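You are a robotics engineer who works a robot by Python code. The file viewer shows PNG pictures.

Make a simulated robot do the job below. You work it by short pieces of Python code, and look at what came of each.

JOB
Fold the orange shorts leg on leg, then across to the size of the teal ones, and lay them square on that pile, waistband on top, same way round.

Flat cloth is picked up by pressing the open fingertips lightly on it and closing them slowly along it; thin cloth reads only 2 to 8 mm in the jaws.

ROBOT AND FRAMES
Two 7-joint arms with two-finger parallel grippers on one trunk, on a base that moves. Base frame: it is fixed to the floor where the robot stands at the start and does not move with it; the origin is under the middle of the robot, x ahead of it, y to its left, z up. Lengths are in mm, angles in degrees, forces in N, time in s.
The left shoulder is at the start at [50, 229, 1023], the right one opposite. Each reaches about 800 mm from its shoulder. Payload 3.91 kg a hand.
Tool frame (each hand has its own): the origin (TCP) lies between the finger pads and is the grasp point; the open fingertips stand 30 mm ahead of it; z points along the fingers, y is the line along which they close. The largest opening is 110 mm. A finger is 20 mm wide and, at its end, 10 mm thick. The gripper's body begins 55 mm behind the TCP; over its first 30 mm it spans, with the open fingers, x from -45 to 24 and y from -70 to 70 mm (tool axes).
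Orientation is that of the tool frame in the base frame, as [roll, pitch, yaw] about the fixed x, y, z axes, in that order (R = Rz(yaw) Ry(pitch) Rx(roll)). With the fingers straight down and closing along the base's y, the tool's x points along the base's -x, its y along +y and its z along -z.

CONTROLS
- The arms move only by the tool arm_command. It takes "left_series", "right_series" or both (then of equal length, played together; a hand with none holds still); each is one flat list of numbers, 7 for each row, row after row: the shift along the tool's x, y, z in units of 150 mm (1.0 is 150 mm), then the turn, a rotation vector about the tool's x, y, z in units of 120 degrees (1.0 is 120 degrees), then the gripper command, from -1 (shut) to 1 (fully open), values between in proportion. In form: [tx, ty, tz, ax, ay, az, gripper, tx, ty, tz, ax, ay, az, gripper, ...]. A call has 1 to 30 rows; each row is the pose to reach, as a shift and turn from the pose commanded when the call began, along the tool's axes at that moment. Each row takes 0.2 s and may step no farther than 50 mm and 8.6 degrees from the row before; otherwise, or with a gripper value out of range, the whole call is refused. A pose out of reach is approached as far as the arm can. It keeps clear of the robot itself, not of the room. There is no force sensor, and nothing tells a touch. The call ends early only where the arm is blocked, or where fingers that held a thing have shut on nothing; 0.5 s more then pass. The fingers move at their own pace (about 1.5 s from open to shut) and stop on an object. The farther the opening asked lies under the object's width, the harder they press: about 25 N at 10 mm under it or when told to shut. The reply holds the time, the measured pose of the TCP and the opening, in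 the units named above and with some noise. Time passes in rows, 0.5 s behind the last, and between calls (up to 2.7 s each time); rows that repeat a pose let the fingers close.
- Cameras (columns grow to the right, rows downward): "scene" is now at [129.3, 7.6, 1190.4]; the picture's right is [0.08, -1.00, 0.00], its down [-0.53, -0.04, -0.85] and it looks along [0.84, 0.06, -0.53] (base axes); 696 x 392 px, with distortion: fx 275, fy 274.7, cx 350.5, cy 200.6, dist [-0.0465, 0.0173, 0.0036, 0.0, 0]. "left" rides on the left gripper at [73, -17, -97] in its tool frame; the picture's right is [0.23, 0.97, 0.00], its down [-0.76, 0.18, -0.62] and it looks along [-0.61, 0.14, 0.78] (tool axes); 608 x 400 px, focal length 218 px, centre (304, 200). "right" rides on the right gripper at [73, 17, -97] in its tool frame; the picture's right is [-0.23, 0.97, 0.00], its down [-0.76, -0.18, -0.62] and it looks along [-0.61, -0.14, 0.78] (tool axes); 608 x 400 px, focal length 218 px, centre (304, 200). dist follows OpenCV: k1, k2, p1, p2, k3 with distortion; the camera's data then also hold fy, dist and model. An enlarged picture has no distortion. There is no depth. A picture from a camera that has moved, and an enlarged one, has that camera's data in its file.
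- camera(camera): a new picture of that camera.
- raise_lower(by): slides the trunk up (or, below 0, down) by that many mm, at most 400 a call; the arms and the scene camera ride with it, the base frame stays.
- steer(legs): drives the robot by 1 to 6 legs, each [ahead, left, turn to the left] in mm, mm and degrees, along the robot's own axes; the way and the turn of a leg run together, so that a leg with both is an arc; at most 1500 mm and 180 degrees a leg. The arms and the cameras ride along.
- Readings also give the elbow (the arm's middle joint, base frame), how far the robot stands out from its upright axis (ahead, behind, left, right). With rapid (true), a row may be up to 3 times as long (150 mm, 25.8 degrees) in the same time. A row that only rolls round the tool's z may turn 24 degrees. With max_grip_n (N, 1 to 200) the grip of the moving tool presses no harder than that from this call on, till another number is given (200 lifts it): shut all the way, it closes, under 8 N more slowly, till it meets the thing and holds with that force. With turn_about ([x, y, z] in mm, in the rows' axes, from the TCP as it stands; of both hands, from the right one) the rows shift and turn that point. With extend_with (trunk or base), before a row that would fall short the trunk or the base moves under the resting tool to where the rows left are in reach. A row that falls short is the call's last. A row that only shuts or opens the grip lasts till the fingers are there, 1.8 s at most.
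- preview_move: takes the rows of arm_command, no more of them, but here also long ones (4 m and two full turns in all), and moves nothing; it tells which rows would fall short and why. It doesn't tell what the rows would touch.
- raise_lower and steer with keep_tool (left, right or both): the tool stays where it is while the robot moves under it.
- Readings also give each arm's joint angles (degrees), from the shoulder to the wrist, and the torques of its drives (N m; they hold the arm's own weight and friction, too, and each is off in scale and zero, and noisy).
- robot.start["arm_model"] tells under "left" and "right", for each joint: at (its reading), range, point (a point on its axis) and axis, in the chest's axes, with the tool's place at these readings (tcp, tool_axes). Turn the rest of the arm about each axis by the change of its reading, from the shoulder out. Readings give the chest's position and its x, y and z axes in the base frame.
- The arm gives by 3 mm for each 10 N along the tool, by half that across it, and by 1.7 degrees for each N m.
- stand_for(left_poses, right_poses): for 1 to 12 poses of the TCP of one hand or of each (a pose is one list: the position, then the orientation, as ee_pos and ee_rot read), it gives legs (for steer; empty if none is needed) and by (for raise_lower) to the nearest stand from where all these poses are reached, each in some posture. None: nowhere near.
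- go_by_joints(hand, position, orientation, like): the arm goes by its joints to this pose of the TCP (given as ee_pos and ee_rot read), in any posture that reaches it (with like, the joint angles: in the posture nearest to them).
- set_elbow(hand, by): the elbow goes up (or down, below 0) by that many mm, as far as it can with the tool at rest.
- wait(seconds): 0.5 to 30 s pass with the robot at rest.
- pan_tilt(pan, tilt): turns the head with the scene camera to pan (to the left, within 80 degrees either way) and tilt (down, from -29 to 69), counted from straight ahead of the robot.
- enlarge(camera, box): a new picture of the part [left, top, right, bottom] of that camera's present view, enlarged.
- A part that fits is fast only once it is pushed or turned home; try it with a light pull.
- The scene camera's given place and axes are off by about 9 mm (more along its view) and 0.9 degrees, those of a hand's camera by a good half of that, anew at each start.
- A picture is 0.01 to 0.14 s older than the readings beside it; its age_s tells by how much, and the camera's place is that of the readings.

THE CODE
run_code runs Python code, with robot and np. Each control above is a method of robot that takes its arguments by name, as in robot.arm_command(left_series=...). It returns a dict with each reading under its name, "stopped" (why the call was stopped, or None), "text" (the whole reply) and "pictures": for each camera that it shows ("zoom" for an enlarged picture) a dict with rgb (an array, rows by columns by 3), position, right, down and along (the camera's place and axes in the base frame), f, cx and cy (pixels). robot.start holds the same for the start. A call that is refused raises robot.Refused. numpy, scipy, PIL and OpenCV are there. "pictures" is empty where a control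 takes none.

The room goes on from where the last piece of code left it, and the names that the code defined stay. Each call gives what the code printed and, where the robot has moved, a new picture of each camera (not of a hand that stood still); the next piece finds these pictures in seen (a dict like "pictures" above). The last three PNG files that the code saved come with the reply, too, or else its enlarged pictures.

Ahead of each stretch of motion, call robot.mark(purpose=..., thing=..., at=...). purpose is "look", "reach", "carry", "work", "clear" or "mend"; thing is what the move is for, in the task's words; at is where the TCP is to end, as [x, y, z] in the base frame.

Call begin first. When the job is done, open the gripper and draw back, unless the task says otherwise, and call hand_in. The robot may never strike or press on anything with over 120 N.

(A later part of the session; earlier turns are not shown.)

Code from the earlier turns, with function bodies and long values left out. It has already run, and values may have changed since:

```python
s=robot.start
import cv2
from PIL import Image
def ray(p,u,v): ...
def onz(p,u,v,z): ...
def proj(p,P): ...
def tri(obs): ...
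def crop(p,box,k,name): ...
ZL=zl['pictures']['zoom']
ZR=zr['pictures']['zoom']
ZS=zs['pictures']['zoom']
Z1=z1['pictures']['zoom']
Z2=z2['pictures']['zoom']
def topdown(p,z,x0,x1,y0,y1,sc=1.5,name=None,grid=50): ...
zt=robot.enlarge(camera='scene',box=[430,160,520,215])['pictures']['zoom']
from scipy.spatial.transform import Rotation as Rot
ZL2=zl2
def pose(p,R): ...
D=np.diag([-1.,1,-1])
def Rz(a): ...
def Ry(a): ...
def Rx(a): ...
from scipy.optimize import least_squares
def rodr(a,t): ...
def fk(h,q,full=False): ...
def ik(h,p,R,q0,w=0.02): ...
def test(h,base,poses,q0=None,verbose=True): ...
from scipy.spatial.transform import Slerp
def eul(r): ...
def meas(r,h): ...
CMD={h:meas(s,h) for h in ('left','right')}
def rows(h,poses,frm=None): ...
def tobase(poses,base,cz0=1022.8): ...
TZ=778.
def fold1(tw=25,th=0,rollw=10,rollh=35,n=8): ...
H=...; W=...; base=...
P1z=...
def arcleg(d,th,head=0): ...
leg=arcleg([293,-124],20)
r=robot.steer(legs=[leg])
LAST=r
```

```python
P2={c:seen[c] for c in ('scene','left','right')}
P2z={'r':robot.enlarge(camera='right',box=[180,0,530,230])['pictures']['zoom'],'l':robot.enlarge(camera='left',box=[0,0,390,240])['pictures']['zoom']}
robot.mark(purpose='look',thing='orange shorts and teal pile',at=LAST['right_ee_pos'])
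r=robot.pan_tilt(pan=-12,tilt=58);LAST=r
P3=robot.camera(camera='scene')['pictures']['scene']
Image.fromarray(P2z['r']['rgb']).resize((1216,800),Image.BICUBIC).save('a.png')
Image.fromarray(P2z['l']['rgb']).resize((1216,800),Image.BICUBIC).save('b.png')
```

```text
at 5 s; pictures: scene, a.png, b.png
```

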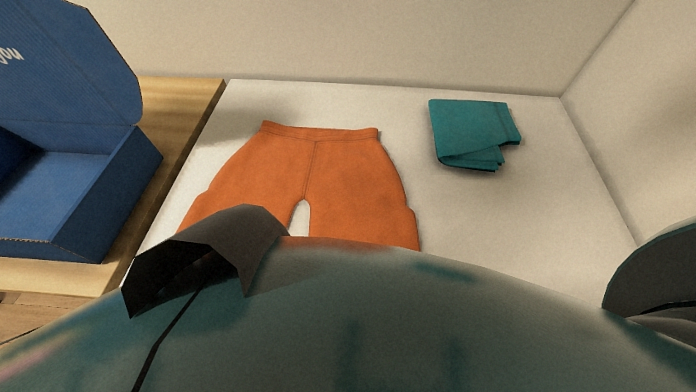

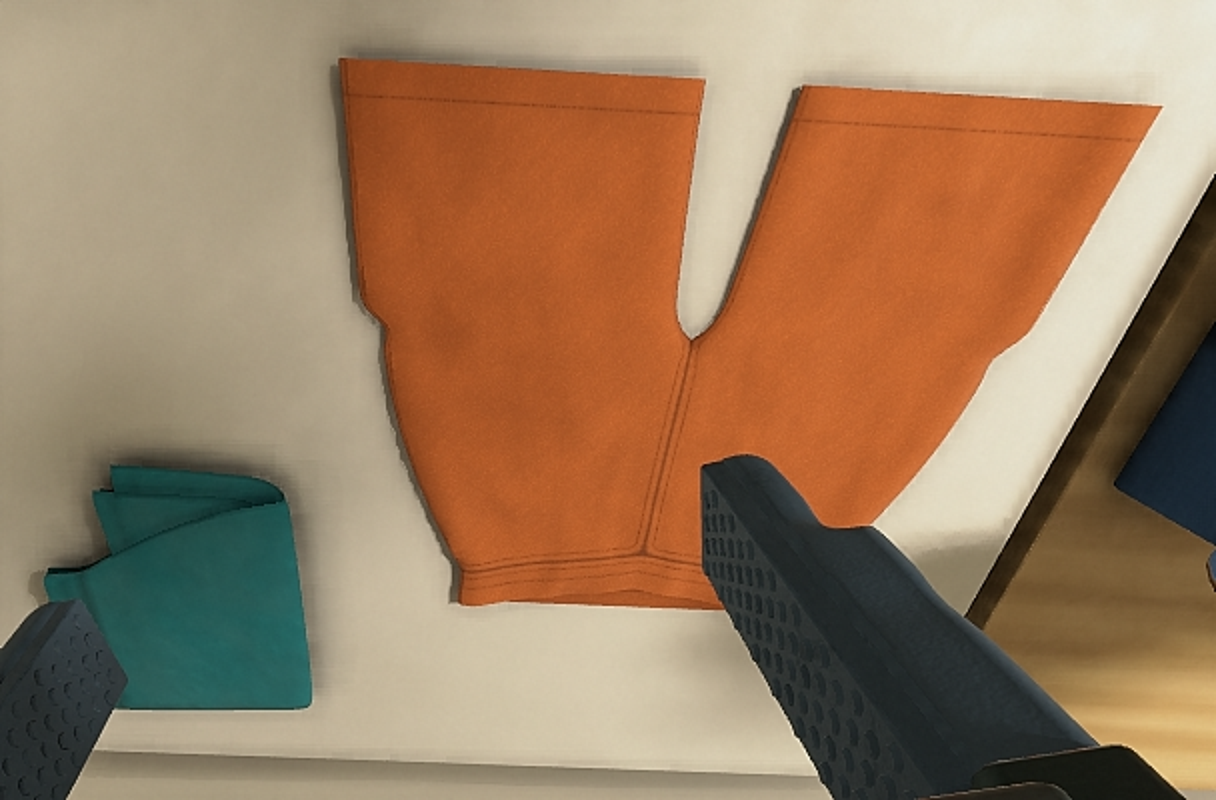

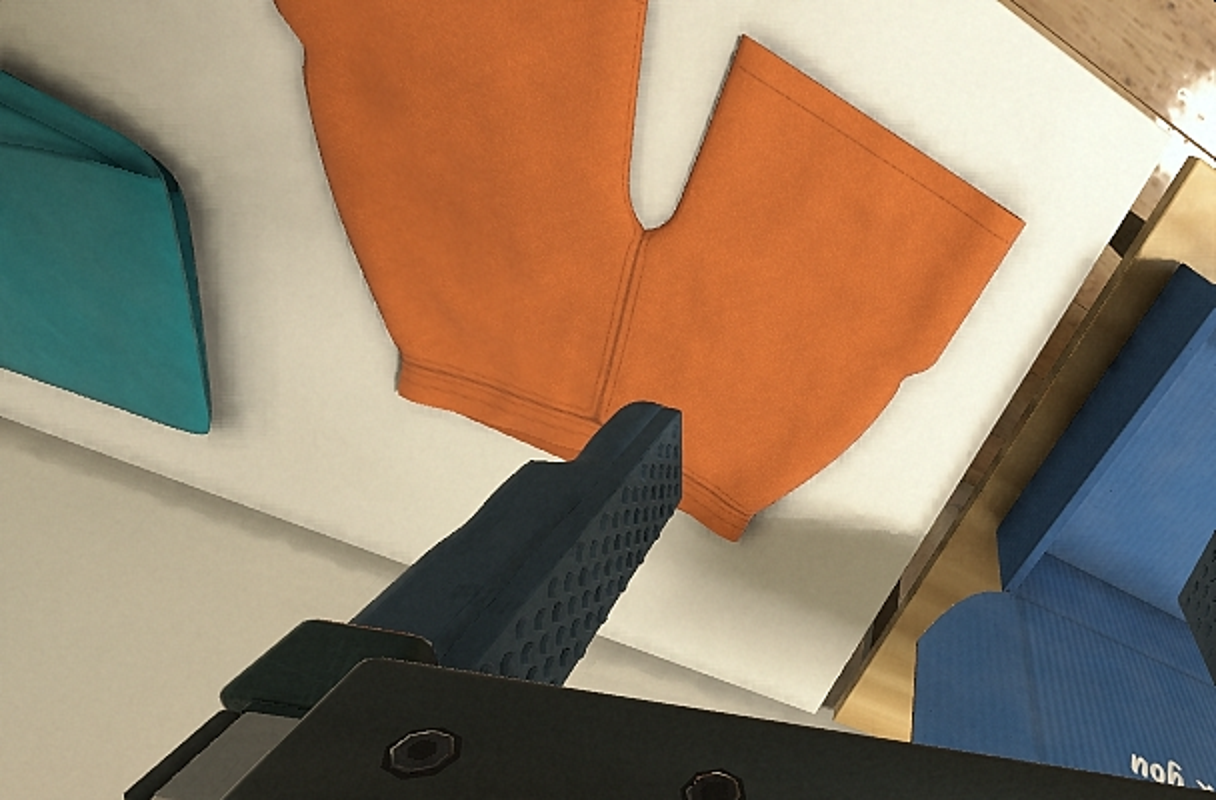

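```python
P3s=robot.enlarge(camera='scene',box=[170,70,440,250])['pictures']['zoom']
P3t=robot.enlarge(camera='scene',box=[410,85,570,185])['pictures']['zoom']
Image.fromarray(P3s['rgb']).resize((1392,780),Image.BICUBIC).save('a.png')
Image.fromarray(np.clip((P3t['rgb']/255.)**.7*255,0,255).astype(np.uint8)).resize((1392,780),Image.BICUBIC).save('b.png')
```

```text
at 5 s; pictures: a.png, b.png
```

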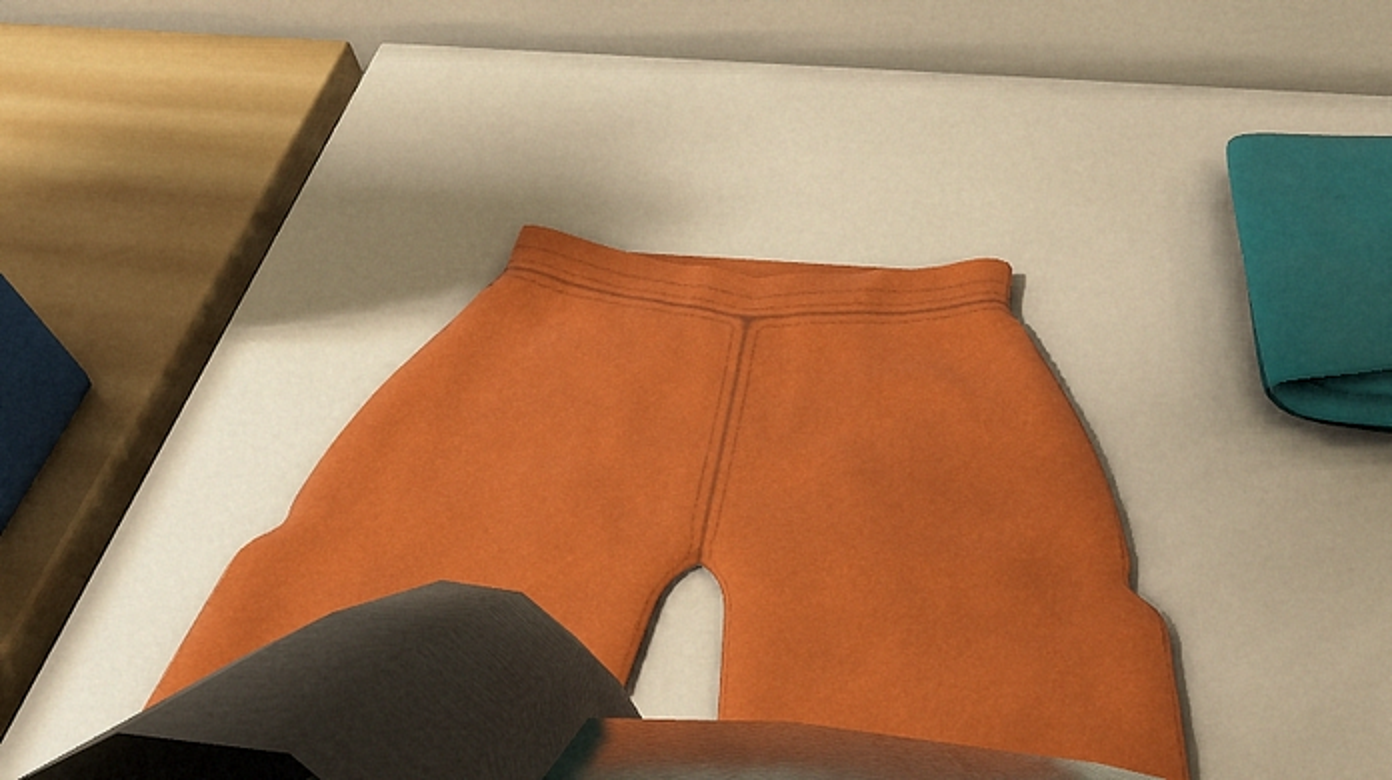

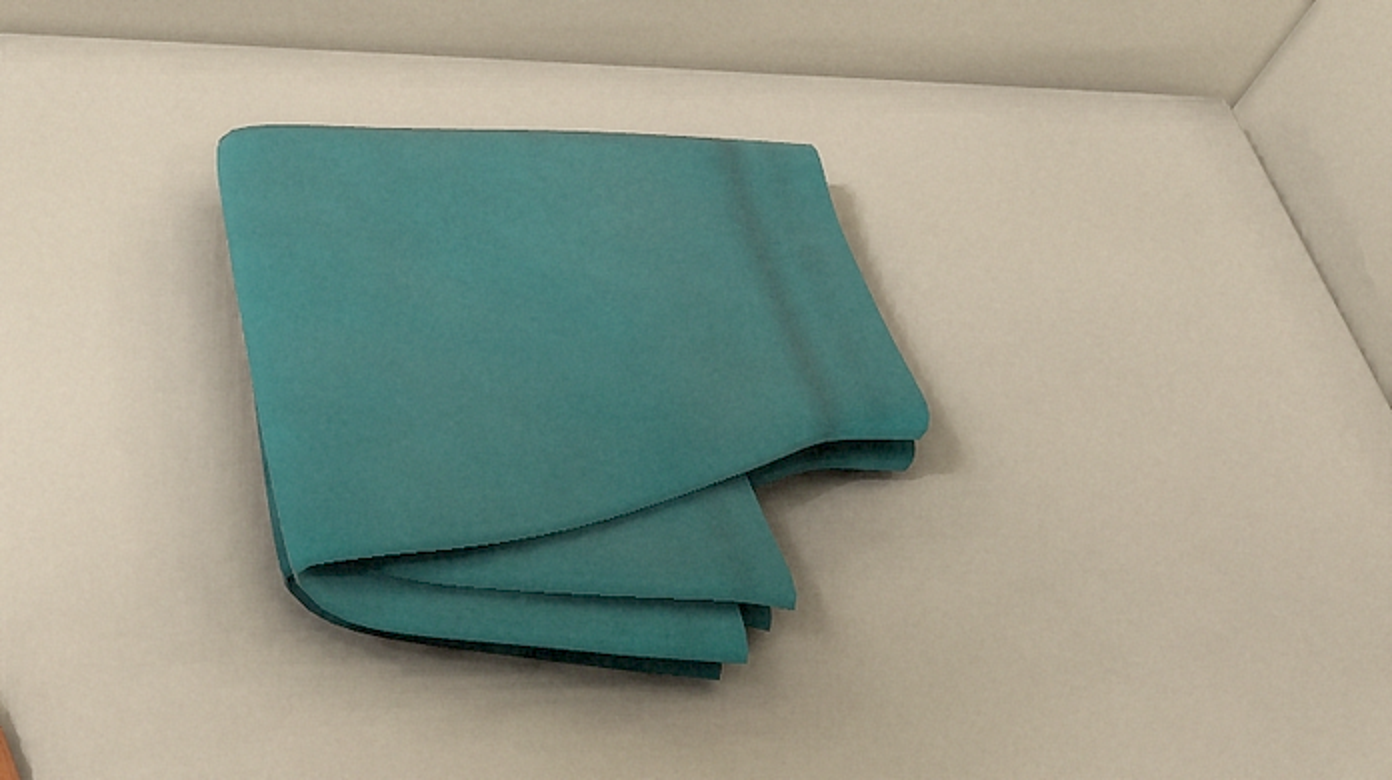

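```python
P1s,P1t=P1z['shorts'],P1z['teal'];R2,L2=P2z['r'],P2z['l']
V={'Z1':(Z1,'scene',1),'ZS':(ZS,'scene',1),'Z2':(Z2,'scene',1),'zt':(zt,'scene',2),'P1s':(P1s,'scene',1),'P1t':(P1t,'scene',1),'P3s':(P3s,'scene',2),'P3t':(P3t,'scene',2),
   'ZL':(ZL,'left',1),'ZL2':(ZL2,'left',1),'L2':(L2,'left',2),'ZR':(ZR,'right',1),'R2':(R2,'right',2)}
OBS={
'crotch':dict(Z1=(347,200),ZL=(293,237),ZR=(237,293),P1s=(331,184),R2=(692,342),L2=(648,231),P3s=(701,565)),
'T':dict(Z1=(347,107),P1s=(333,97),R2=(645,553),L2=(598,420),P3s=(747,319)),
'hemLo':dict(Z1=(44,291),ZL=(485,177),ZR=(460,159),P1s=(90,269),R2=(1162,107),L2=(1025,223)),
'hemRo':dict(Z1=(652,305),ZL=(46,112),ZR=(42,258),P1s=(574,282),R2=(340,58)),
'hemLi':dict(Z1=(311,300),P1s=(303,277),R2=(803,86),L2=(743,35)),
'hemRi':dict(Z1=(384,301),P1s=(361,278),R2=(705,80),ZR=(209,218)),
'tNL':dict(ZL=(553,109),ZR=(547,54),ZS=(65,333)),
'tFL':dict(ZS=(243,30),P1s=(157,13),L2=(817,713),P3s=(381,44)),
'tFR':dict(Z2=(628,100),P1t=(565,82),P3t=(1226,100)),
'notchL':dict(Z1=(124,187),P1s=(151,174),R2=(992,360),L2=(902,380),P3s=(285,523)),
'notchR':dict(Z1=(574,198),P1s=(516,184),R2=(386,326),L2=(304,48),P3s=(1130,586)),
'wR':dict(Z1=(471,85),P1s=(435,77),R2=(461,603),L2=(398,394),P3s=(1011,263)),
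'wL':dict(Z1=(227,74),P1s=(234,69),L2=(737,541),P3s=(524,227)),
'tealNL':dict(zt=(445,540),P1t=(191,265),R2=(286,501),L2=(165,178),P3t=(297,572)),
'tealHem':dict(ZL2=(162,151),zt=(1132,560),P1t=(429,271),R2=(93,492),P3t=(796,606)),
'tealHem2':dict(ZL2=(184,122),zt=(1092,620),P1t=(414,294),R2=(112,467),P3t=(747,661)),
'tealWN':dict(ZL2=(120,246),P1t=(467,203),R2=(48,570),P3t=(926,432)),
'tealWF':dict(P1t=(379,97),P3t=(815,146)),
'tealFL':dict(zt=(170,125),P1t=(104,98),R2=(309,706),L2=(207,431),P3t=(224,133)),
}
CAL={c:np.zeros(6) for c in ('scene','left','right')}
def corr(p,c,cal=None):
    x=(CAL if cal is None else cal)[c];M=np.array([p['right'],p['down'],p['along']]).T
    M2=M@Rot.from_rotvec(np.radians(x[:3])).as_matrix();q=dict(p)
    q['position']=np.array(p['position'])+M@x[3:];q['right'],q['down'],q['along']=M2.T
    return q
def bundle():
    names=list(OBS);X0=[tri([(V[v][0],u/V[v][2],w/V[v][2]) for v,(u,w) in OBS[n].items()])[0] for n in names]
    cams=['scene','left','right']
    def f(x):
        cal={c:x[6*i:6*i+6] for i,c in enumerate(cams)};X=x[18:].reshape(-1,3);res=[]
        VV={v:corr(V[v][0],V[v][1],cal) for v in V}
        for n,P in zip(names,X):
            for v,uv in OBS[n].items():
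                res+=list((proj(VV[v],P)-np.array(uv)/V[v][2])/VV[v]['f']/0.0025)
        res+=list(cal['scene']/[.55,.55,.55,5,5,8])+list(cal['left']/[.35,.35,.35,4,4,5])+list(cal['right']/[.35,.35,.35,4,4,5])
        i=[names.index(n) for n in ('tNL','tFL','tFR')]
        res+=[(X[i[0],2]-X[i[1],2])/.5,(X[i[0],2]-X[i[2],2])/.5]
        return np.array(res)
    r=least_squares(f,np.r_[np.zeros(18),np.ravel(X0)],loss='soft_l1')
    for i,c in enumerate(cams): CAL[c]=r.x[6*i:6*i+6];print(c,np.round(CAL[c],2).tolist())
    print('rms',np.sqrt(np.mean(r.fun**2)))
    return dict(zip(names,r.x[18:].reshape(-1,3)))
PTS=bundle()
for n,p in PTS.items(): print(n,p)
```

```text
scene [0.65, -0.57, -1.01, 4.07, 0.33, 15.56]
left [0.42, 0.09, -0.28, -1.82, 0.6, 2.41]
right [0.09, -0.41, -0.1, 5.07, -0.01, 10.73]
rms 0.5382346131990893
crotch [678.2  28.7 779. ]
T [825.8  38.3 788.5]
hemLo [534.2 241.8 786.7]
hemRo [ 562.8 -201.6  788.1]
hemLi [546.9  45.8 784.1]
hemRi [550.4  -7.4 784.8]
tNL [446.9 293.5 776.1]
tFL [1043.4  333.4  776.1]
tFR [1102.6 -566.9  776.2]
notchL [667.7 225.3 784.8]
notchR [ 690.9 -168.6  786.4]
wR [884.7 -94.9 791.4]
wL [866.4 172.3 796.6]
tealNL [ 806.8 -230.2  801.5]
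tealHem [ 815.7 -364.8  801.6]
tealHem2 [ 796.7 -350.4  798.7]
tealWN [ 881.3 -406.5  807.7]
tealWF [1022.1 -402.9  799. ]
tealFL [ 990.6 -210.7  804.6]
at 5 s; pictures: none, as the robot has not moved
```

```python
topdown(corr(R2,'right'),784,480,1100,-480,320,1.4,'a.png');
topdown(corr(P3t,'scene'),803,740,1080,-470,-170,2.5,'b.png');
```

```text
at 5 s; pictures: a.png, b.png
```

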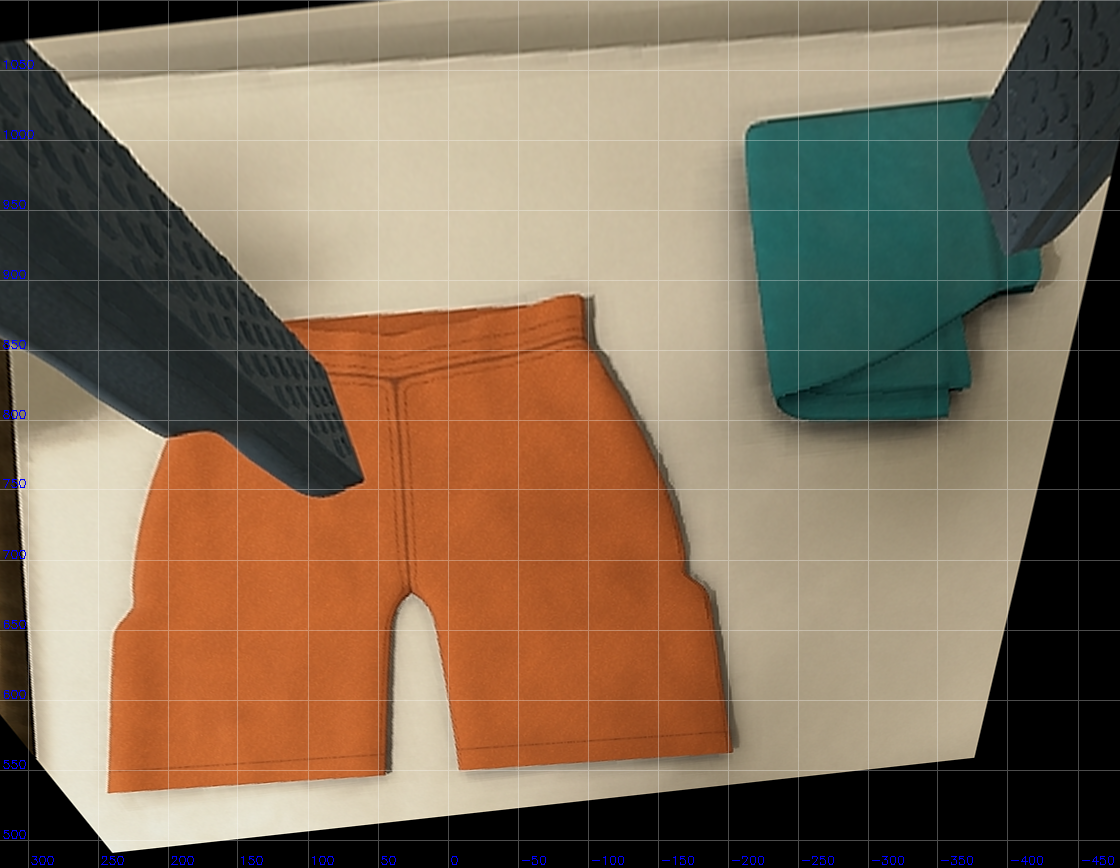

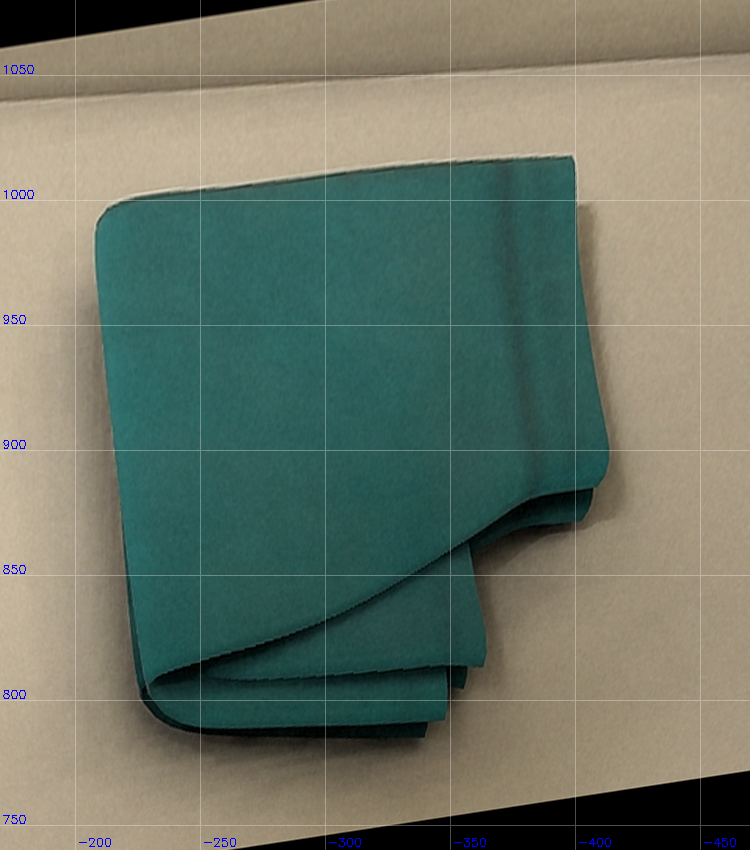

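```python
def sync(hs=('left','right'),n=3):
    rs=[robot.camera(camera='scene') for i in range(n)]
    for h in hs:
        if h+'_ee_pos' in rs[0]:
            CMD[h]=(np.mean([r[h+'_ee_pos'] for r in rs],0),Rot.from_matrix([eul(r[h+'_ee_rot']) for r in rs]).mean().as_matrix())
        else: CMD[h]=meas(LAST,h)
    return rs[0]
print(sync().keys());print(CMD)
WID={'left':110.,'right':110.}
def interp(h,way,n,ease=True):
    # way: list of (p,R,w); smooth path from the commanded pose, n rows
    from scipy.interpolate import PchipInterpolator
    pts=[(CMD[h][0],CMD[h][1],WID[h])]+list(way)
    d=[0]
    for a,b in zip(pts[:-1],pts[1:]):
        d.append(d[-1]+max(np.linalg.norm(np.array(b[0])-a[0]),5.5*np.degrees(Rot.from_matrix(a[1].T@b[1]).magnitude()),1e-3))
    d=np.array(d)/d[-1];t=np.arange(1,n+1)/n
    if ease: t=0.6*t+0.4*(1-np.cos(np.pi*t))/2
    t=np.clip(t,0,1)
    P=PchipInterpolator(d,np.array([p[0] for p in pts],float))(t)
    Rr=Slerp(d,Rot.from_matrix([p[1] for p in pts]))(t).as_matrix()
    Wd=np.interp(t,d,[p[2] for p in pts])
    return list(zip(P,Rr,Wd))
def steps(h,ps):
    a=[CMD[h]]+[(p,R) for p,R,w in ps]
    return max(np.linalg.norm(y[0]-x[0]) for x,y in zip(a[:-1],a[1:])),max(np.degrees(Rot.from_matrix(x[1].T@y[1]).magnitude()) for x,y in zip(a[:-1],a[1:]))
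def prev(**k):
    return robot.preview_move(**{h+'_series':rows(h,ps) for h,ps in k.items()})['text']
LOG=[]
def go(extra={},quiet=False,**k):
    global LAST
    r=robot.arm_command(**{h+'_series':rows(h,ps) for h,ps in k.items()},**extra);LAST=r;LOG.append(r)
    if r['stopped']: print('STOPPED',r['stopped']);print(r['text'])
    for h,ps in k.items():
        CMD[h]=(np.array(ps[-1][0],float),ps[-1][1]);WID[h]=ps[-1][2]
        p,R=meas(r,h)
        if not quiet: print(h,'pos',p,'err',p-CMD[h][0],'rot err %.1f'%np.degrees(Rot.from_matrix(R.T@CMD[h][1]).magnitude()),'w',r[h+'_width'],'q',r[h+'_joint angles'],'tau',r[h+'_joint torques'],'el',r[h+'_elbow'])
        if r['stopped']: CMD[h]=(p,R)
    return r
TZ=776.;A0=3.7;O0=np.array([678,28.7,0])
def S(u,v,z): return O0+Rz(A0)@np.array([u,v,0.])+[0,0,TZ+z]
def tip(p,R,w): return (np.array(p,float)-30*R[:,2],R,w)
RW=Rz(A0)@Ry(-22)@D;RH=Rz(A0)@D
preW=tip(S(172,-122,65),RW,55);preH=tip(S(-103,-207,65),RH,55)
def fold1(n=8,rw=5,rh=35,tw2=28):
    W=[];H=[]
    for a in np.linspace(0,180,n+1):
        c,sn=np.cos(np.radians(a)),np.sin(np.radians(a));f=a/180
        W.append(tip(S(172,-95*c,3+85*sn+12*f),Rz(A0)@Rx(-rw*f)@Ry(-22-(tw2-22)*f)@D,0))
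        H.append(tip(S(-103,-180*c,3+165*sn+12*f),Rz(A0)@Rx(-rh*f)@D,0))
    return W,H
aW=interp('right',[preW],14);aH=interp('left',[preH],14)
print(steps('right',aW),steps('left',aH))
W,H=fold1()
print(prev(right=aW+[tip(S(172,-122,2),RW,55)]+W,left=aH+[tip(S(-103,-207,2),RH,55)]+H))
```

```text
dict_keys(['stopped', 'text', 'taken', 'pictures'])
{'left': (array([ 561. ,  201.1, 1213.2]), array([[-0.9, -0.3,  0. ],
       [-0.3,  0.9,  0. ],
       [-0. ,  0. , -1. ]])), 'right': (array([ 640.7, -149.6, 1218.6]), array([[-0.9, -0.3, -0. ],
       [-0.3,  0.9,  0. ],
       [-0. ,  0. , -1. ]]))}
(np.float64(35.92450885744438), np.float64(2.3624070397469943)) (np.float64(45.10419933774862), np.float64(1.3630871646261842))
every row is in reach
at 5 s; pictures: scene
```

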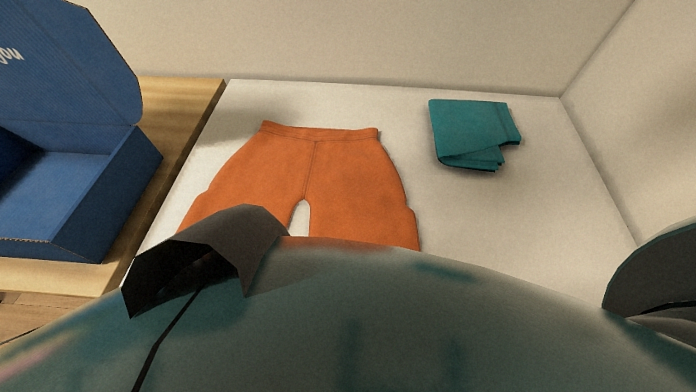

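```python
robot.mark(purpose='reach',thing='orange shorts, right edge at hem and waistband',at=list(map(float,tip(S(-103,-207,2),RH,55)[0])))
r=go(right=aW,left=aH)
print(r['pictures'].keys())
P4={c:robot.camera(camera=c)['pictures'][c] for c in ('scene','left','right')}
```

```text
right pos [846.  -83.4 868.9] err [-0.3 -0.7  0.1] rot err 0.2 w 55.1 q [107.5, 26.3, -127.2, 97.2, -101.8, 57.6, -88.8] tau [16.11, 0.56, 5.96, -0.97, -0.33, -0.06, 0.03] el [715.9, -344.9, 1191.0]
left pos [ 588.4 -184.7  871.1] err [-0.2 -0.2  0.1] rot err 0.2 w 55.1 q [110.9, -21.9, -113.1, 94.5, 109.6, -59.3, 91.4] tau [10.0, 4.12, 3.51, -0.68, -0.06, 0.03, 0.05] el [557.1, 74.9, 1208.9]
dict_keys([])
at 9 s; pictures: scene, right, left
```

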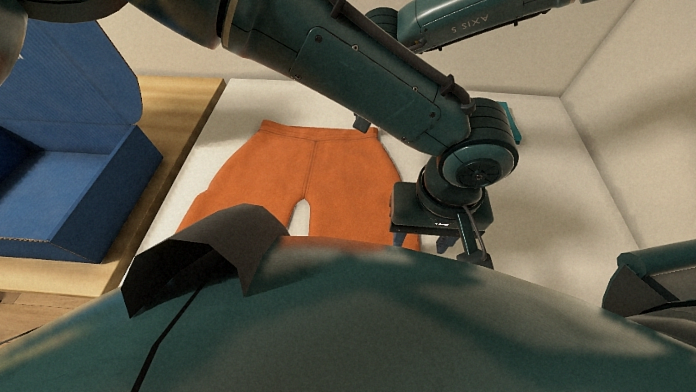

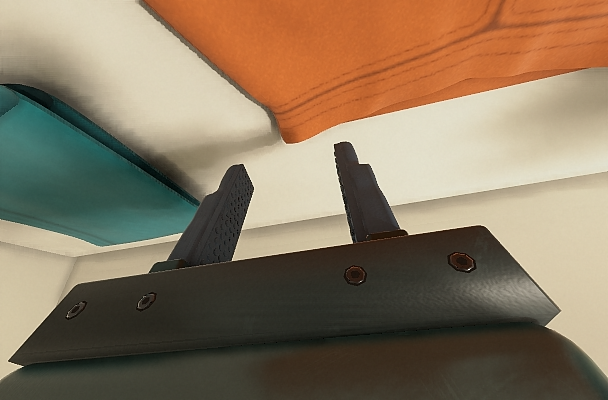

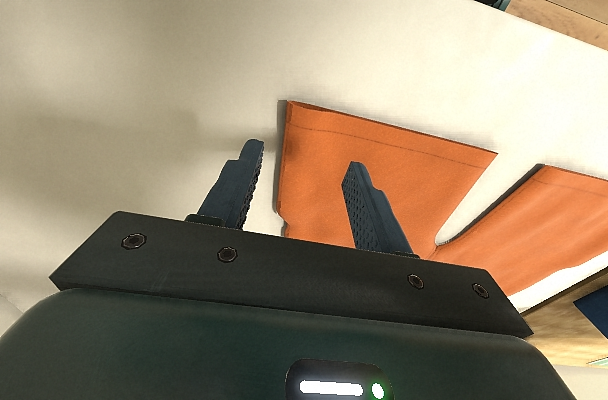

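```python
R4=robot.enlarge(camera='right',box=[200,0,540,220])['pictures']['zoom']
L4=robot.enlarge(camera='left',box=[220,70,560,290])['pictures']['zoom']
def marks(p,c,pts,name,k=2):
    im=np.array(Image.fromarray(p['rgb']).resize((p['rgb'].shape[1]*k,p['rgb'].shape[0]*k),Image.BICUBIC));q=corr(p,c) if c else p
    for P in pts:
        u,v=proj(q,P)*k
        if abs(u)<5e3 and abs(v)<5e3: cv2.circle(im,(int(u),int(v)),3,(0,255,0),-1)
    Image.fromarray(im).save(name)
def fingers(h):
    p,R=meas(LAST,h);w=LAST[h+'_width']/2
    return [p+R@[x,sg*y,30] for x in (-10,10) for y in (w,w+10) for sg in (-1,1)]
marks(R4,'right',list(PTS.values())+fingers('right'),'a.png');marks(L4,'left',list(PTS.values())+fingers('left'),'b.png')
```

```text
at 9 s; pictures: a.png, b.png
```

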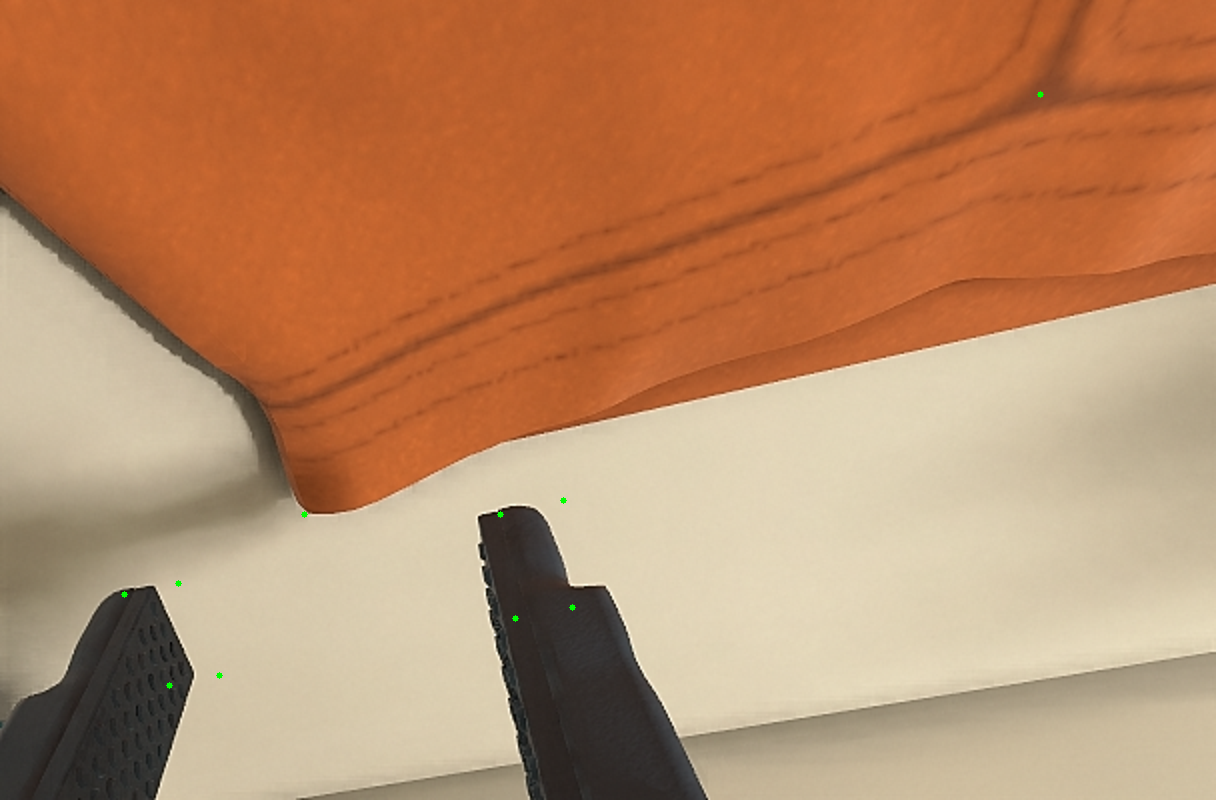

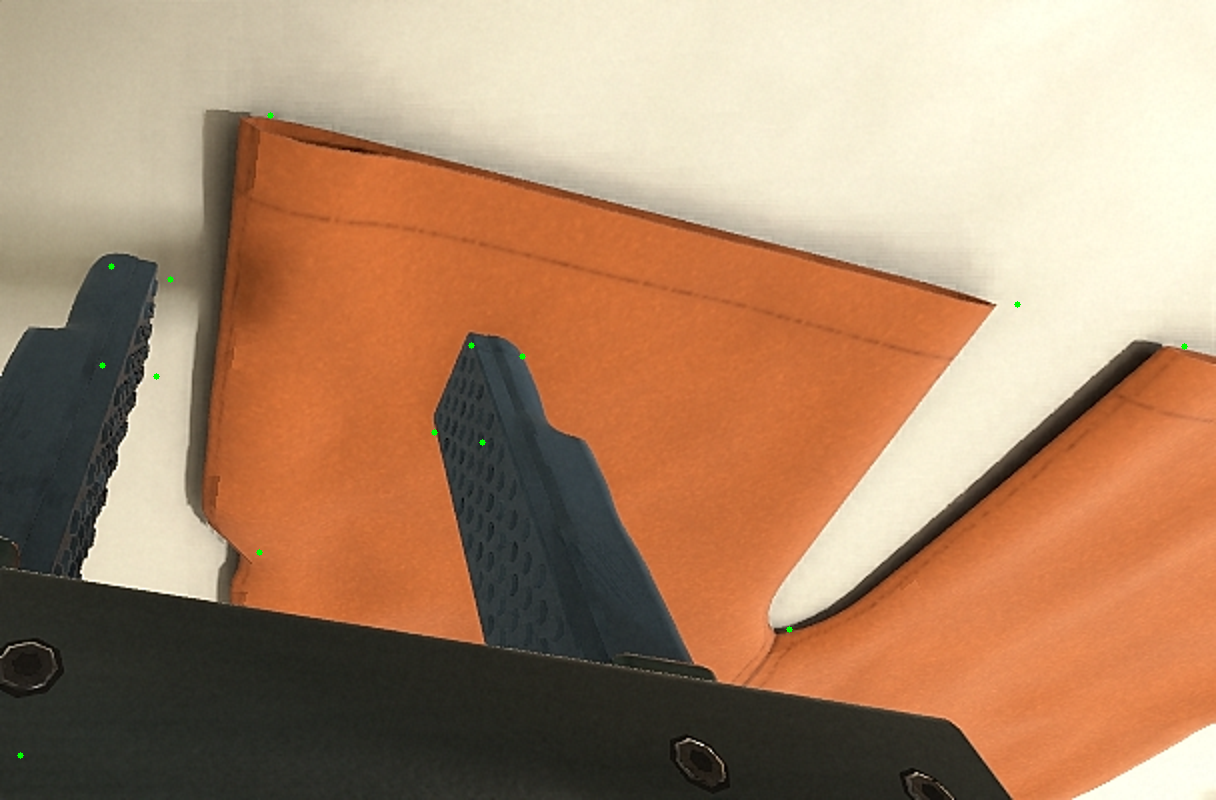

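```python
V['R4']=(R4,'right',2);V['L4']=(L4,'left',2)
OBS['T']['R4']=(1056,96);OBS['wR']['R4']=(305,511)
OBS['hemRo']['L4']=(243,120);OBS['hemRi']['L4']=(995,305);OBS['hemLi']['L4']=(1165,346);OBS['crotch']['L4']=(774,630);OBS['notchR']['L4']=(251,563)
OBS['tFR']['r4']=(76,257);V['r4']=(P4['right'],'right',1)
OBS['tealFL']['r4']=(199,203)
GRP={'R4':'R4','r4':'R4','L4':'L4','R2':'R0','ZR':'R0','L2':'L0','ZL':'L0','ZL2':'L0'}
FING=[]
def addf(v,r,h,sg,x,uv):
    p,R=meas(r,h);FING.append((v,p+R@[x,sg*r[h+'_width']/2,30],np.array(uv)))
addf('R4',LAST,'right',-1,10,(154,587));addf('R4',LAST,'right',-1,-10,(194,673));addf('R4',LAST,'right',1,10,(478,516))
addf('L4',LAST,'left',-1,10,(157,263));addf('L4',LAST,'left',1,10,(469,333));addf('L4',LAST,'left',1,-10,(434,416))
addf('ZL',s,'left',-1,10,(321,102));addf('ZL',s,'left',-1,-10,(322,165));addf('ZR',s,'right',1,10,(207,137));addf('ZR',s,'right',1,-10,(208,200))
def bundle2():
    names=list(OBS);X0=[tri([(V[v][0],u/V[v][2],w/V[v][2]) for v,(u,w) in OBS[n].items()])[0] for n in names]
    cams=['scene','left','right'];gs=sorted(set(GRP.values()));ng=len(gs)
    def f(x):
        cal={c:x[6*i:6*i+6] for i,c in enumerate(cams)};off=x[18:18+6*ng].reshape(-1,6);X=x[18+6*ng:].reshape(-1,3);res=[]
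        VV={v:corr(V[v][0],V[v][1],cal) for v in V}
        for v,P,uv in FING: res+=list((proj(VV[v],P)-uv/V[v][2])/VV[v]['f']/0.005)
        for v,g in GRP.items():
            o=off[gs.index(g)];q=VV[v];q['position']=q['position']+o[:3];Rr=Rot.from_rotvec(np.radians(o[3:])).as_matrix()
            for k in ('right','down','along'): q[k]=Rr@q[k]
        for n,P in zip(names,X):
            for v,uv in OBS[n].items():
                res+=list((proj(VV[v],P)-np.array(uv)/V[v][2])/VV[v]['f']/(0.005 if v in('R4','L4','r4') else 0.0025))
        res+=list(cal['scene']/[.55,.55,.55,5,5,8])+list(cal['left']/[.35,.35,.35,3,3,5])+list(cal['right']/[.35,.35,.35,3,3,5])+list((off/[2,2,2,.25,.25,.25]).ravel())
        i=[names.index(n) for n in ('tNL','tFL','tFR')]
        res+=[(X[i[0],2]-X[i[1],2])/.5,(X[i[0],2]-X[i[2],2])/.5]
        return np.array(res)
    r=least_squares(f,np.r_[np.zeros(18+6*ng),np.ravel(X0)],loss='soft_l1')
    for i,c in enumerate(cams): CAL[c]=r.x[6*i:6*i+6];print(c,np.round(CAL[c],2).tolist())
    for i,g in enumerate(gs): print(g,np.round(r.x[18+6*i:24+6*i],2).tolist())
    print('rms',np.sqrt(np.mean(r.fun**2)),r.fun[:2*len(FING)])
    return dict(zip(names,r.x[18+6*ng:].reshape(-1,3)))
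PTS=bundle2()
def uvz(P): return Rz(-A0)@(np.array(P)-O0-[0,0,TZ])
for n,p in PTS.items(): print(n,p,uvz(p))
for uv in [(238,160),(232,250),(222,350),(207,500)]: print('hem edge',uvz(onz(corr(L4,'left'),uv[0]/2,uv[1]/2,PTS['hemRo'][2]-2)))
for uv in [(295,490),(280,440),(262,400),(200,345),(100,270)]: print('waist edge',uvz(onz(corr(R4,'right'),uv[0]/2,uv[1]/2,PTS['wR'][2]-5)))
```

```text
scene [0.55, -0.62, -1.09, 2.73, -1.6, 17.21]
left [0.61, 0.0, -0.12, -0.4, 3.03, 4.81]
right [-0.1, -0.31, -0.26, 8.87, -0.88, 11.42]
L0 [0.07, -0.11, 0.17, -0.05, -0.05, 0.16]
L4 [-2.92, 4.08, 0.06, 0.2, 0.11, 0.02]
R0 [0.89, -0.32, -0.05, -0.12, 0.09, -0.17]
R4 [-0.11, -1.28, -0.02, -0.27, -0.07, -0.01]
rms 1.6223770996462696 [ 0.1 -0.7  0.8  1.1 -0.4 -0.   0.9  0.4 -0.4 -0.3 -0.9  1.5  0.1  0.2
 -0.2 -1.   0.2 -0.1 -0.  -0.1]
crotch [679.3  30.4 778.9] [1.4 1.6 2.9]
T [825.8  40.4 789.8] [148.2   2.1  13.8]
hemLo [535.4 243.2 786.3] [-128.4  223.3   10.3]
hemRo [ 564.2 -199.5  788.5] [-128.3 -220.4   12.5]
hemLi [548.   47.5 784.6] [-128.5   27.1    8.6]
hemRi [551.7  -5.7 785. ] [-128.3  -26.1    9. ]
tNL [449.1 295.6 774.3] [-211.2  281.1   -1.7]
tFL [1044.6  335.6  774.4] [385.7 282.6  -1.6]
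tFR [1108.2 -565.4  774.3] [ 391.  -620.6   -1.7]
notchL [668.5 226.8 784.5] [  3.3 198.3   8.5]
notchR [ 691.  -165.7  788.6] [   0.4 -194.8   12.6]
wR [884.8 -92.6 791.8] [ 198.5 -134.4   15.8]
wL [866.7 174.  796.4] [197.7 132.8  20.4]
tealNL [ 806.9 -227.5  802.7] [ 112.1 -264.    26.7]
tealHem [ 816.4 -361.9  802.1] [ 112.9 -398.7   26.1]
tealHem2 [ 797.5 -347.6  799.2] [  95.  -383.2   23.2]
tealWN [ 882.2 -403.8  807.7] [ 175.9 -444.8   31.7]
tealWF [1017.2 -397.1  802.6] [ 311.  -446.8   26.6]
tealFL [ 989.7 -208.4  804.7] [ 295.7 -256.7   28.7]
hem edge [-116.3 -225.4   10.5]
hem edge [ -95.4 -222.9   10.5]
hem edge [ -68.1 -220.6   10.5]
hem edge [ -16.3 -216.2   10.5]
waist edge [ 195.8 -133.8   10.8]
waist edge [ 180.9 -132.6   10.8]
waist edge [ 170.  -133.    10.8]
waist edge [ 155.  -140.2   10.8]
waist edge [ 137.1 -151.1   10.8]
at 9 s; pictures: none, as the robot has not moved
```

```python
def force(h,r,r0):
    q=r[h+'_joint angles'];p,R,pts,axs=fk(h,q,True);p=p+30*R[:,2]
    J=np.array([np.cross(a,(p-o)/1000) for a,o in zip(axs,pts)])
    dt=np.array(r[h+'_joint torques'])-np.array(r0[h+'_joint torques'])
    wt=np.array([1,1,1,1,3,3,3.])
    F=np.linalg.lstsq(J*wt[:,None],-dt*wt,rcond=None)[0]
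    return np.array(r['chest axes']).T@F
UW,UH=181,-103
gW=lambda z,w=55,v=-117.5: tip(S(UW,v,z+3.7),RW,w)
gH=lambda z,w=55,v=-207.5: tip(S(UH,v,z),RH,w)
def fold1(n=8,rw=5,rh=35,tw2=30):
    W=[];H=[]
    for a in np.linspace(0,180,n+1):
        c,sn=np.cos(np.radians(a)),np.sin(np.radians(a));f=a/180
        W.append(tip(S(UW,-92*c,5+85*sn+12*f),Rz(A0)@Rx(-rw*f)@Ry(-22-(tw2-22)*f)@D,0))
        H.append(tip(S(UH,-180*c,3+165*sn+12*f),Rz(A0)@Rx(-rh*f)@D,0))
    return W,H
W,H=fold1()
t=prev(right=[gW(0)]+W,left=[gH(0)]+H);print(t)
if 'every row' in t:
    r0=go(right=interp('right',[gW(9)],4),left=interp('left',[gH(9)],4))
    zc={'left':9,'right':9};done={'left':False,'right':False}
    for i in range(3):
        k={}
        for h,g in (('right',gW),('left',gH)):
            if not done[h]: zc[h]-=3;k[h]=[g(zc[h])]
        if not k: break
        r=go(**k)
        for h in k:
            F=force(h,r,r0);print('  ',h,zc[h],'F',F)
            if F[2]>4: done[h]=True
```

```text
every row is in reach
right pos [854.8 -78.4 816.9] err [-0.2 -0.8  0.4] rot err 0.3 w 55.1 q [98.4, 24.9, -125.4, 91.2, -108.0, 55.9, -88.2] tau [16.07, 0.98, 5.78, -0.71, -0.39, -0.08, 0.06] el [724.0, -333.8, 1147.9]
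left pos [ 588.8 -185.1  815. ] err [ 0.2 -0.1  0. ] rot err 0.4 w 55.1 q [96.2, -21.5, -114.8, 91.3, 95.7, -63.2, 94.4] tau [10.12, 0.86, 3.61, 0.4, -0.1, 0.11, 0.05] el [572.0, 81.9, 1139.8]
right pos [854.6 -78.1 815.9] err [-0.4 -0.5  2.4] rot err 0.5 w 54.8 q [98.3, 24.9, -125.4, 91.3, -108.3, 55.7, -87.9] tau [14.23, 0.54, 5.17, -0.07, -0.07, -0.23, 0.05] el [724.3, -333.8, 1147.0]
left pos [ 588.7 -184.9  814.4] err [0.1 0.1 2.4] rot err 0.6 w 55.1 q [95.0, -21.1, -114.1, 91.2, 94.4, -64.6, 94.6] tau [8.63, 0.32, 2.97, 0.51, -0.03, 0.02, 0.04] el [572.1, 83.9, 1133.9]
   right 6 F [ 0.7 -0.6  3.3]
   left 6 F [0.7 0.1 3.7]
right pos [854.7 -77.7 815.6] err [-0.3 -0.1  5.1] rot err 0.8 w 54.8 q [98.2, 25.0, -125.4, 91.3, -108.5, 55.5, -87.7] tau [11.75, -0.4, 4.1, -0.59, -0.07, -0.33, 0.07] el [724.1, -335.2, 1147.0]
left pos [ 588.9 -184.9  814. ] err [0.3 0.1 5. ] rot err 0.6 w 55.4 q [93.6, -20.6, -113.2, 90.8, 93.3, -66.2, 94.3] tau [7.45, 0.13, 1.64, 0.41, -0.17, 0.64, 0.04] el [573.0, 87.0, 1127.1]
   right 3 F [-1.5 -2.1  9.4]
   left 3 F [-0.3  2.4 10.4]
at 11 s; pictures: scene, right, left
```

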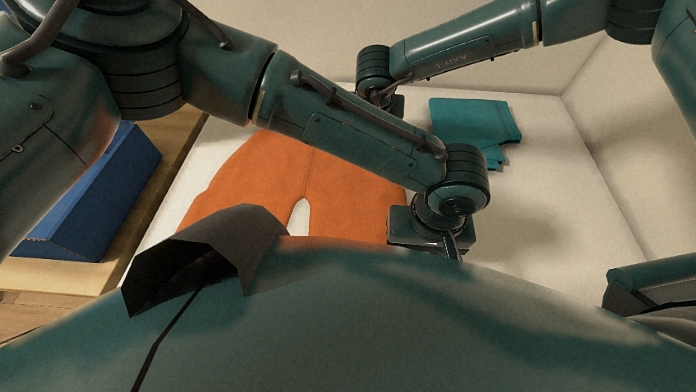

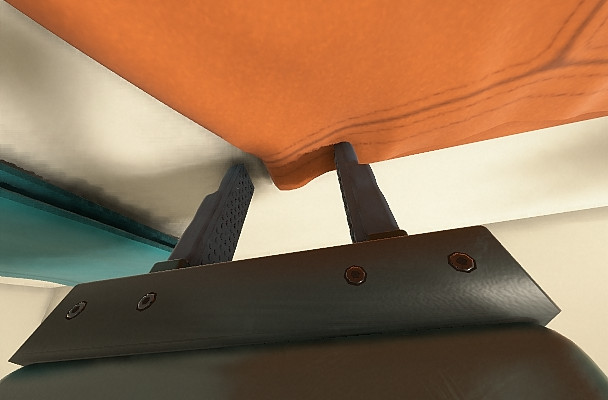

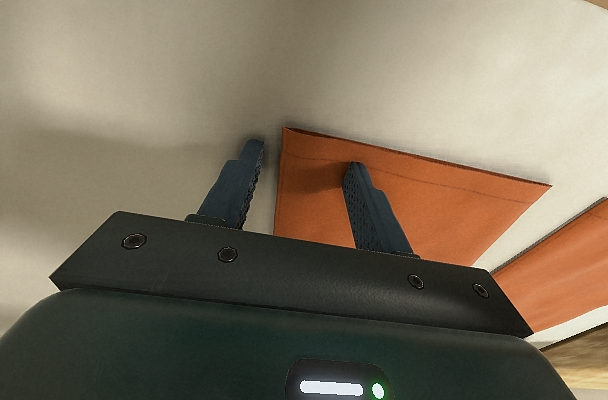

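```python
a=robot.enlarge(camera='right',box=[205,105,395,225])['pictures']['zoom']
b=robot.enlarge(camera='left',box=[215,105,405,225])['pictures']['zoom']
Image.fromarray(a['rgb']).resize((1216,800),Image.BICUBIC).save('a.png');Image.fromarray(b['rgb']).resize((1216,800),Image.BICUBIC).save('b.png')
```

```text
at 11 s; pictures: a.png, b.png
```

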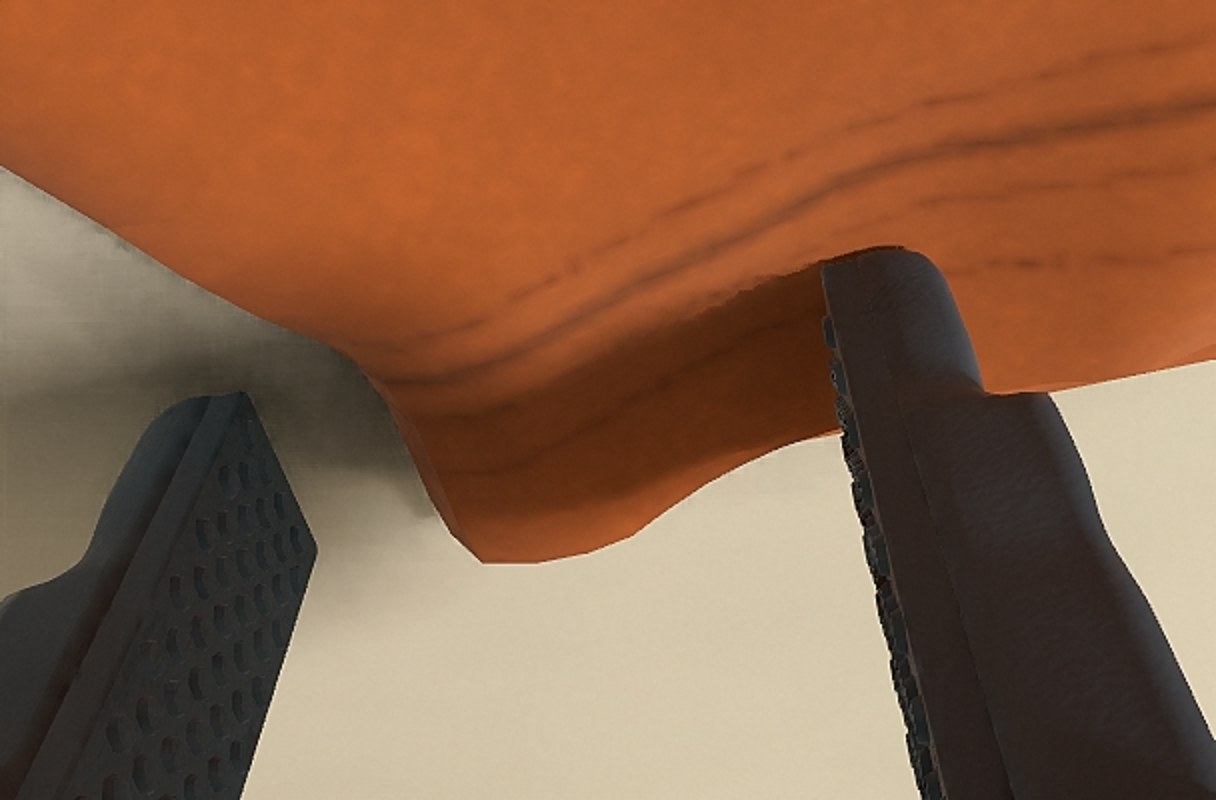

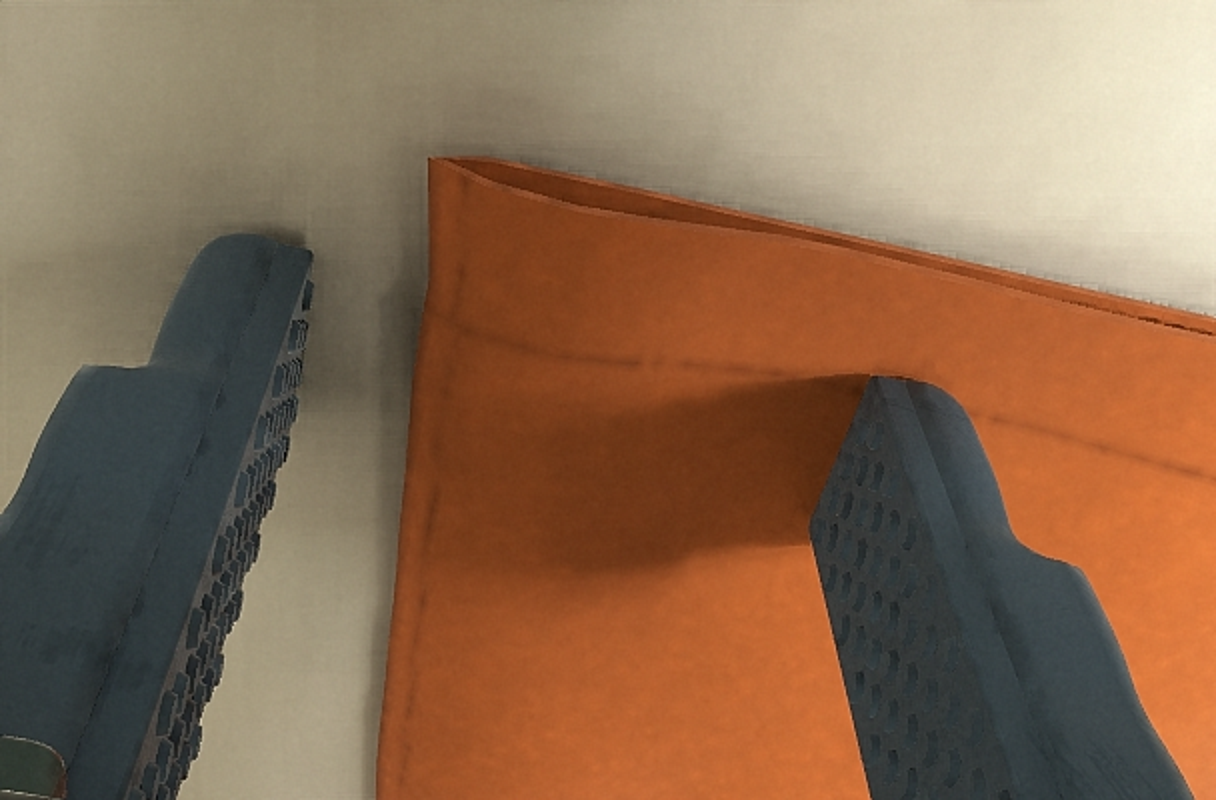

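```python
def pinch(pin,R,sg,w0,roll=3.5,n=9):
    # pin: place of the still finger's pad edge; sg: which tool-y side that finger is on
    out=[]
    for i in range(1,n+1):
        w=w0*(1-i/n);Rr=R@Rx(-sg*roll*min(1,i/2)) ; we=max(w,6)
        out.append((np.array(pin)-Rr@[0,sg*we/2,30],Rr,w))
    return out+[out[-1]]*2
pW=pinch(S(UW,-90,4+3.7),RW,1,55);pH=pinch(S(UH,-180,4),RH,1,55)
p,R,w=pH[2];print('outer, inner tip z',(p+R@[0,-w/2,30])[2],(p+R@[0,w/2,30])[2])
t=prev(right=pW,left=pH);print(t)
if 'every row' in t and (p+R@[0,-w/2,30])[2]<(p+R@[0,w/2,30])[2]:
    r=go(right=pW,left=pH)
```

```text
outer, inner tip z 777.7615535503885 780.0
every row is in reach
right pos [853.7 -55.4 815.5] err [ 0.1 -0.4  4.2] rot err 0.3 w 7.9 q [97.5, 23.5, -123.7, 89.7, -107.8, 53.7, -88.6] tau [13.28, -0.05, 4.68, -0.37, 0.0, -0.42, 0.06] el [725.1, -326.0, 1140.0]
left pos [ 587.3 -163.6  813.6] err [ 0.2 -1.2  3.8] rot err 0.6 w 10.6 q [89.1, -16.3, -109.5, 93.8, 87.7, -74.0, 94.7] tau [8.21, 0.39, 1.23, 1.11, 0.1, -0.26, 0.02] el [574.1, 109.8, 1102.0]
at 19 s; pictures: scene, right, left
```

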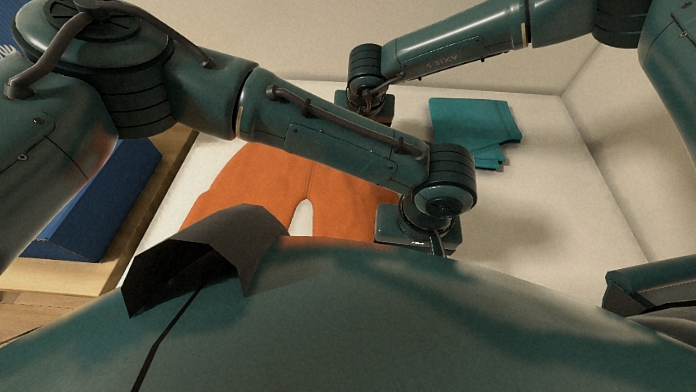

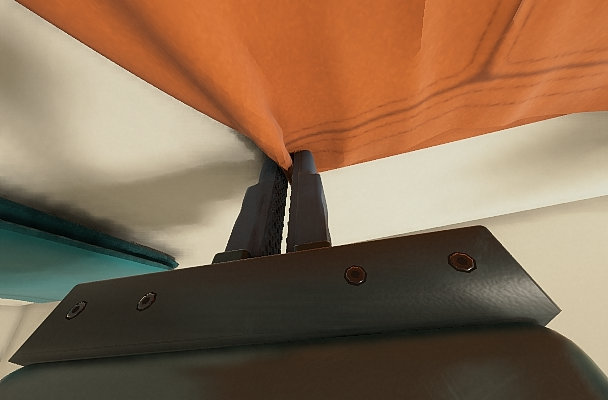

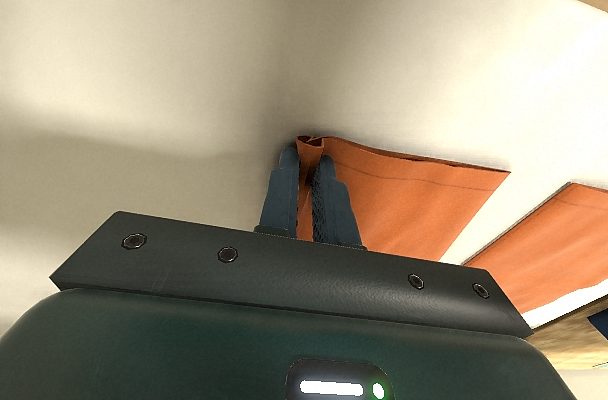

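```python
def zoomh(h,name,box=[215,105,405,225]):
    a=robot.enlarge(camera=h,box=box)['pictures']['zoom'];Image.fromarray(np.clip((a['rgb']/255.)**.8*255,0,255).astype(np.uint8)).resize((1216,800),Image.BICUBIC).save(name);return a
zoomh('right','a.png',[195,85,385,205]);zoomh('left','b.png',[215,95,405,215])
P5={c:seen[c] for c in seen}
print(uvz(onz(corr(P5['left'],'left'),511,172,785)),uvz(onz(corr(P5['left'],'left'),572,182,785)),uvz(onz(corr(P5['right'],'right'),483,77,789)))
```

```text
[-126.6  -42.5    9. ] [-128.5   11.5    9. ] [148.4   2.7  13. ]
at 19 s; pictures: a.png, b.png
```

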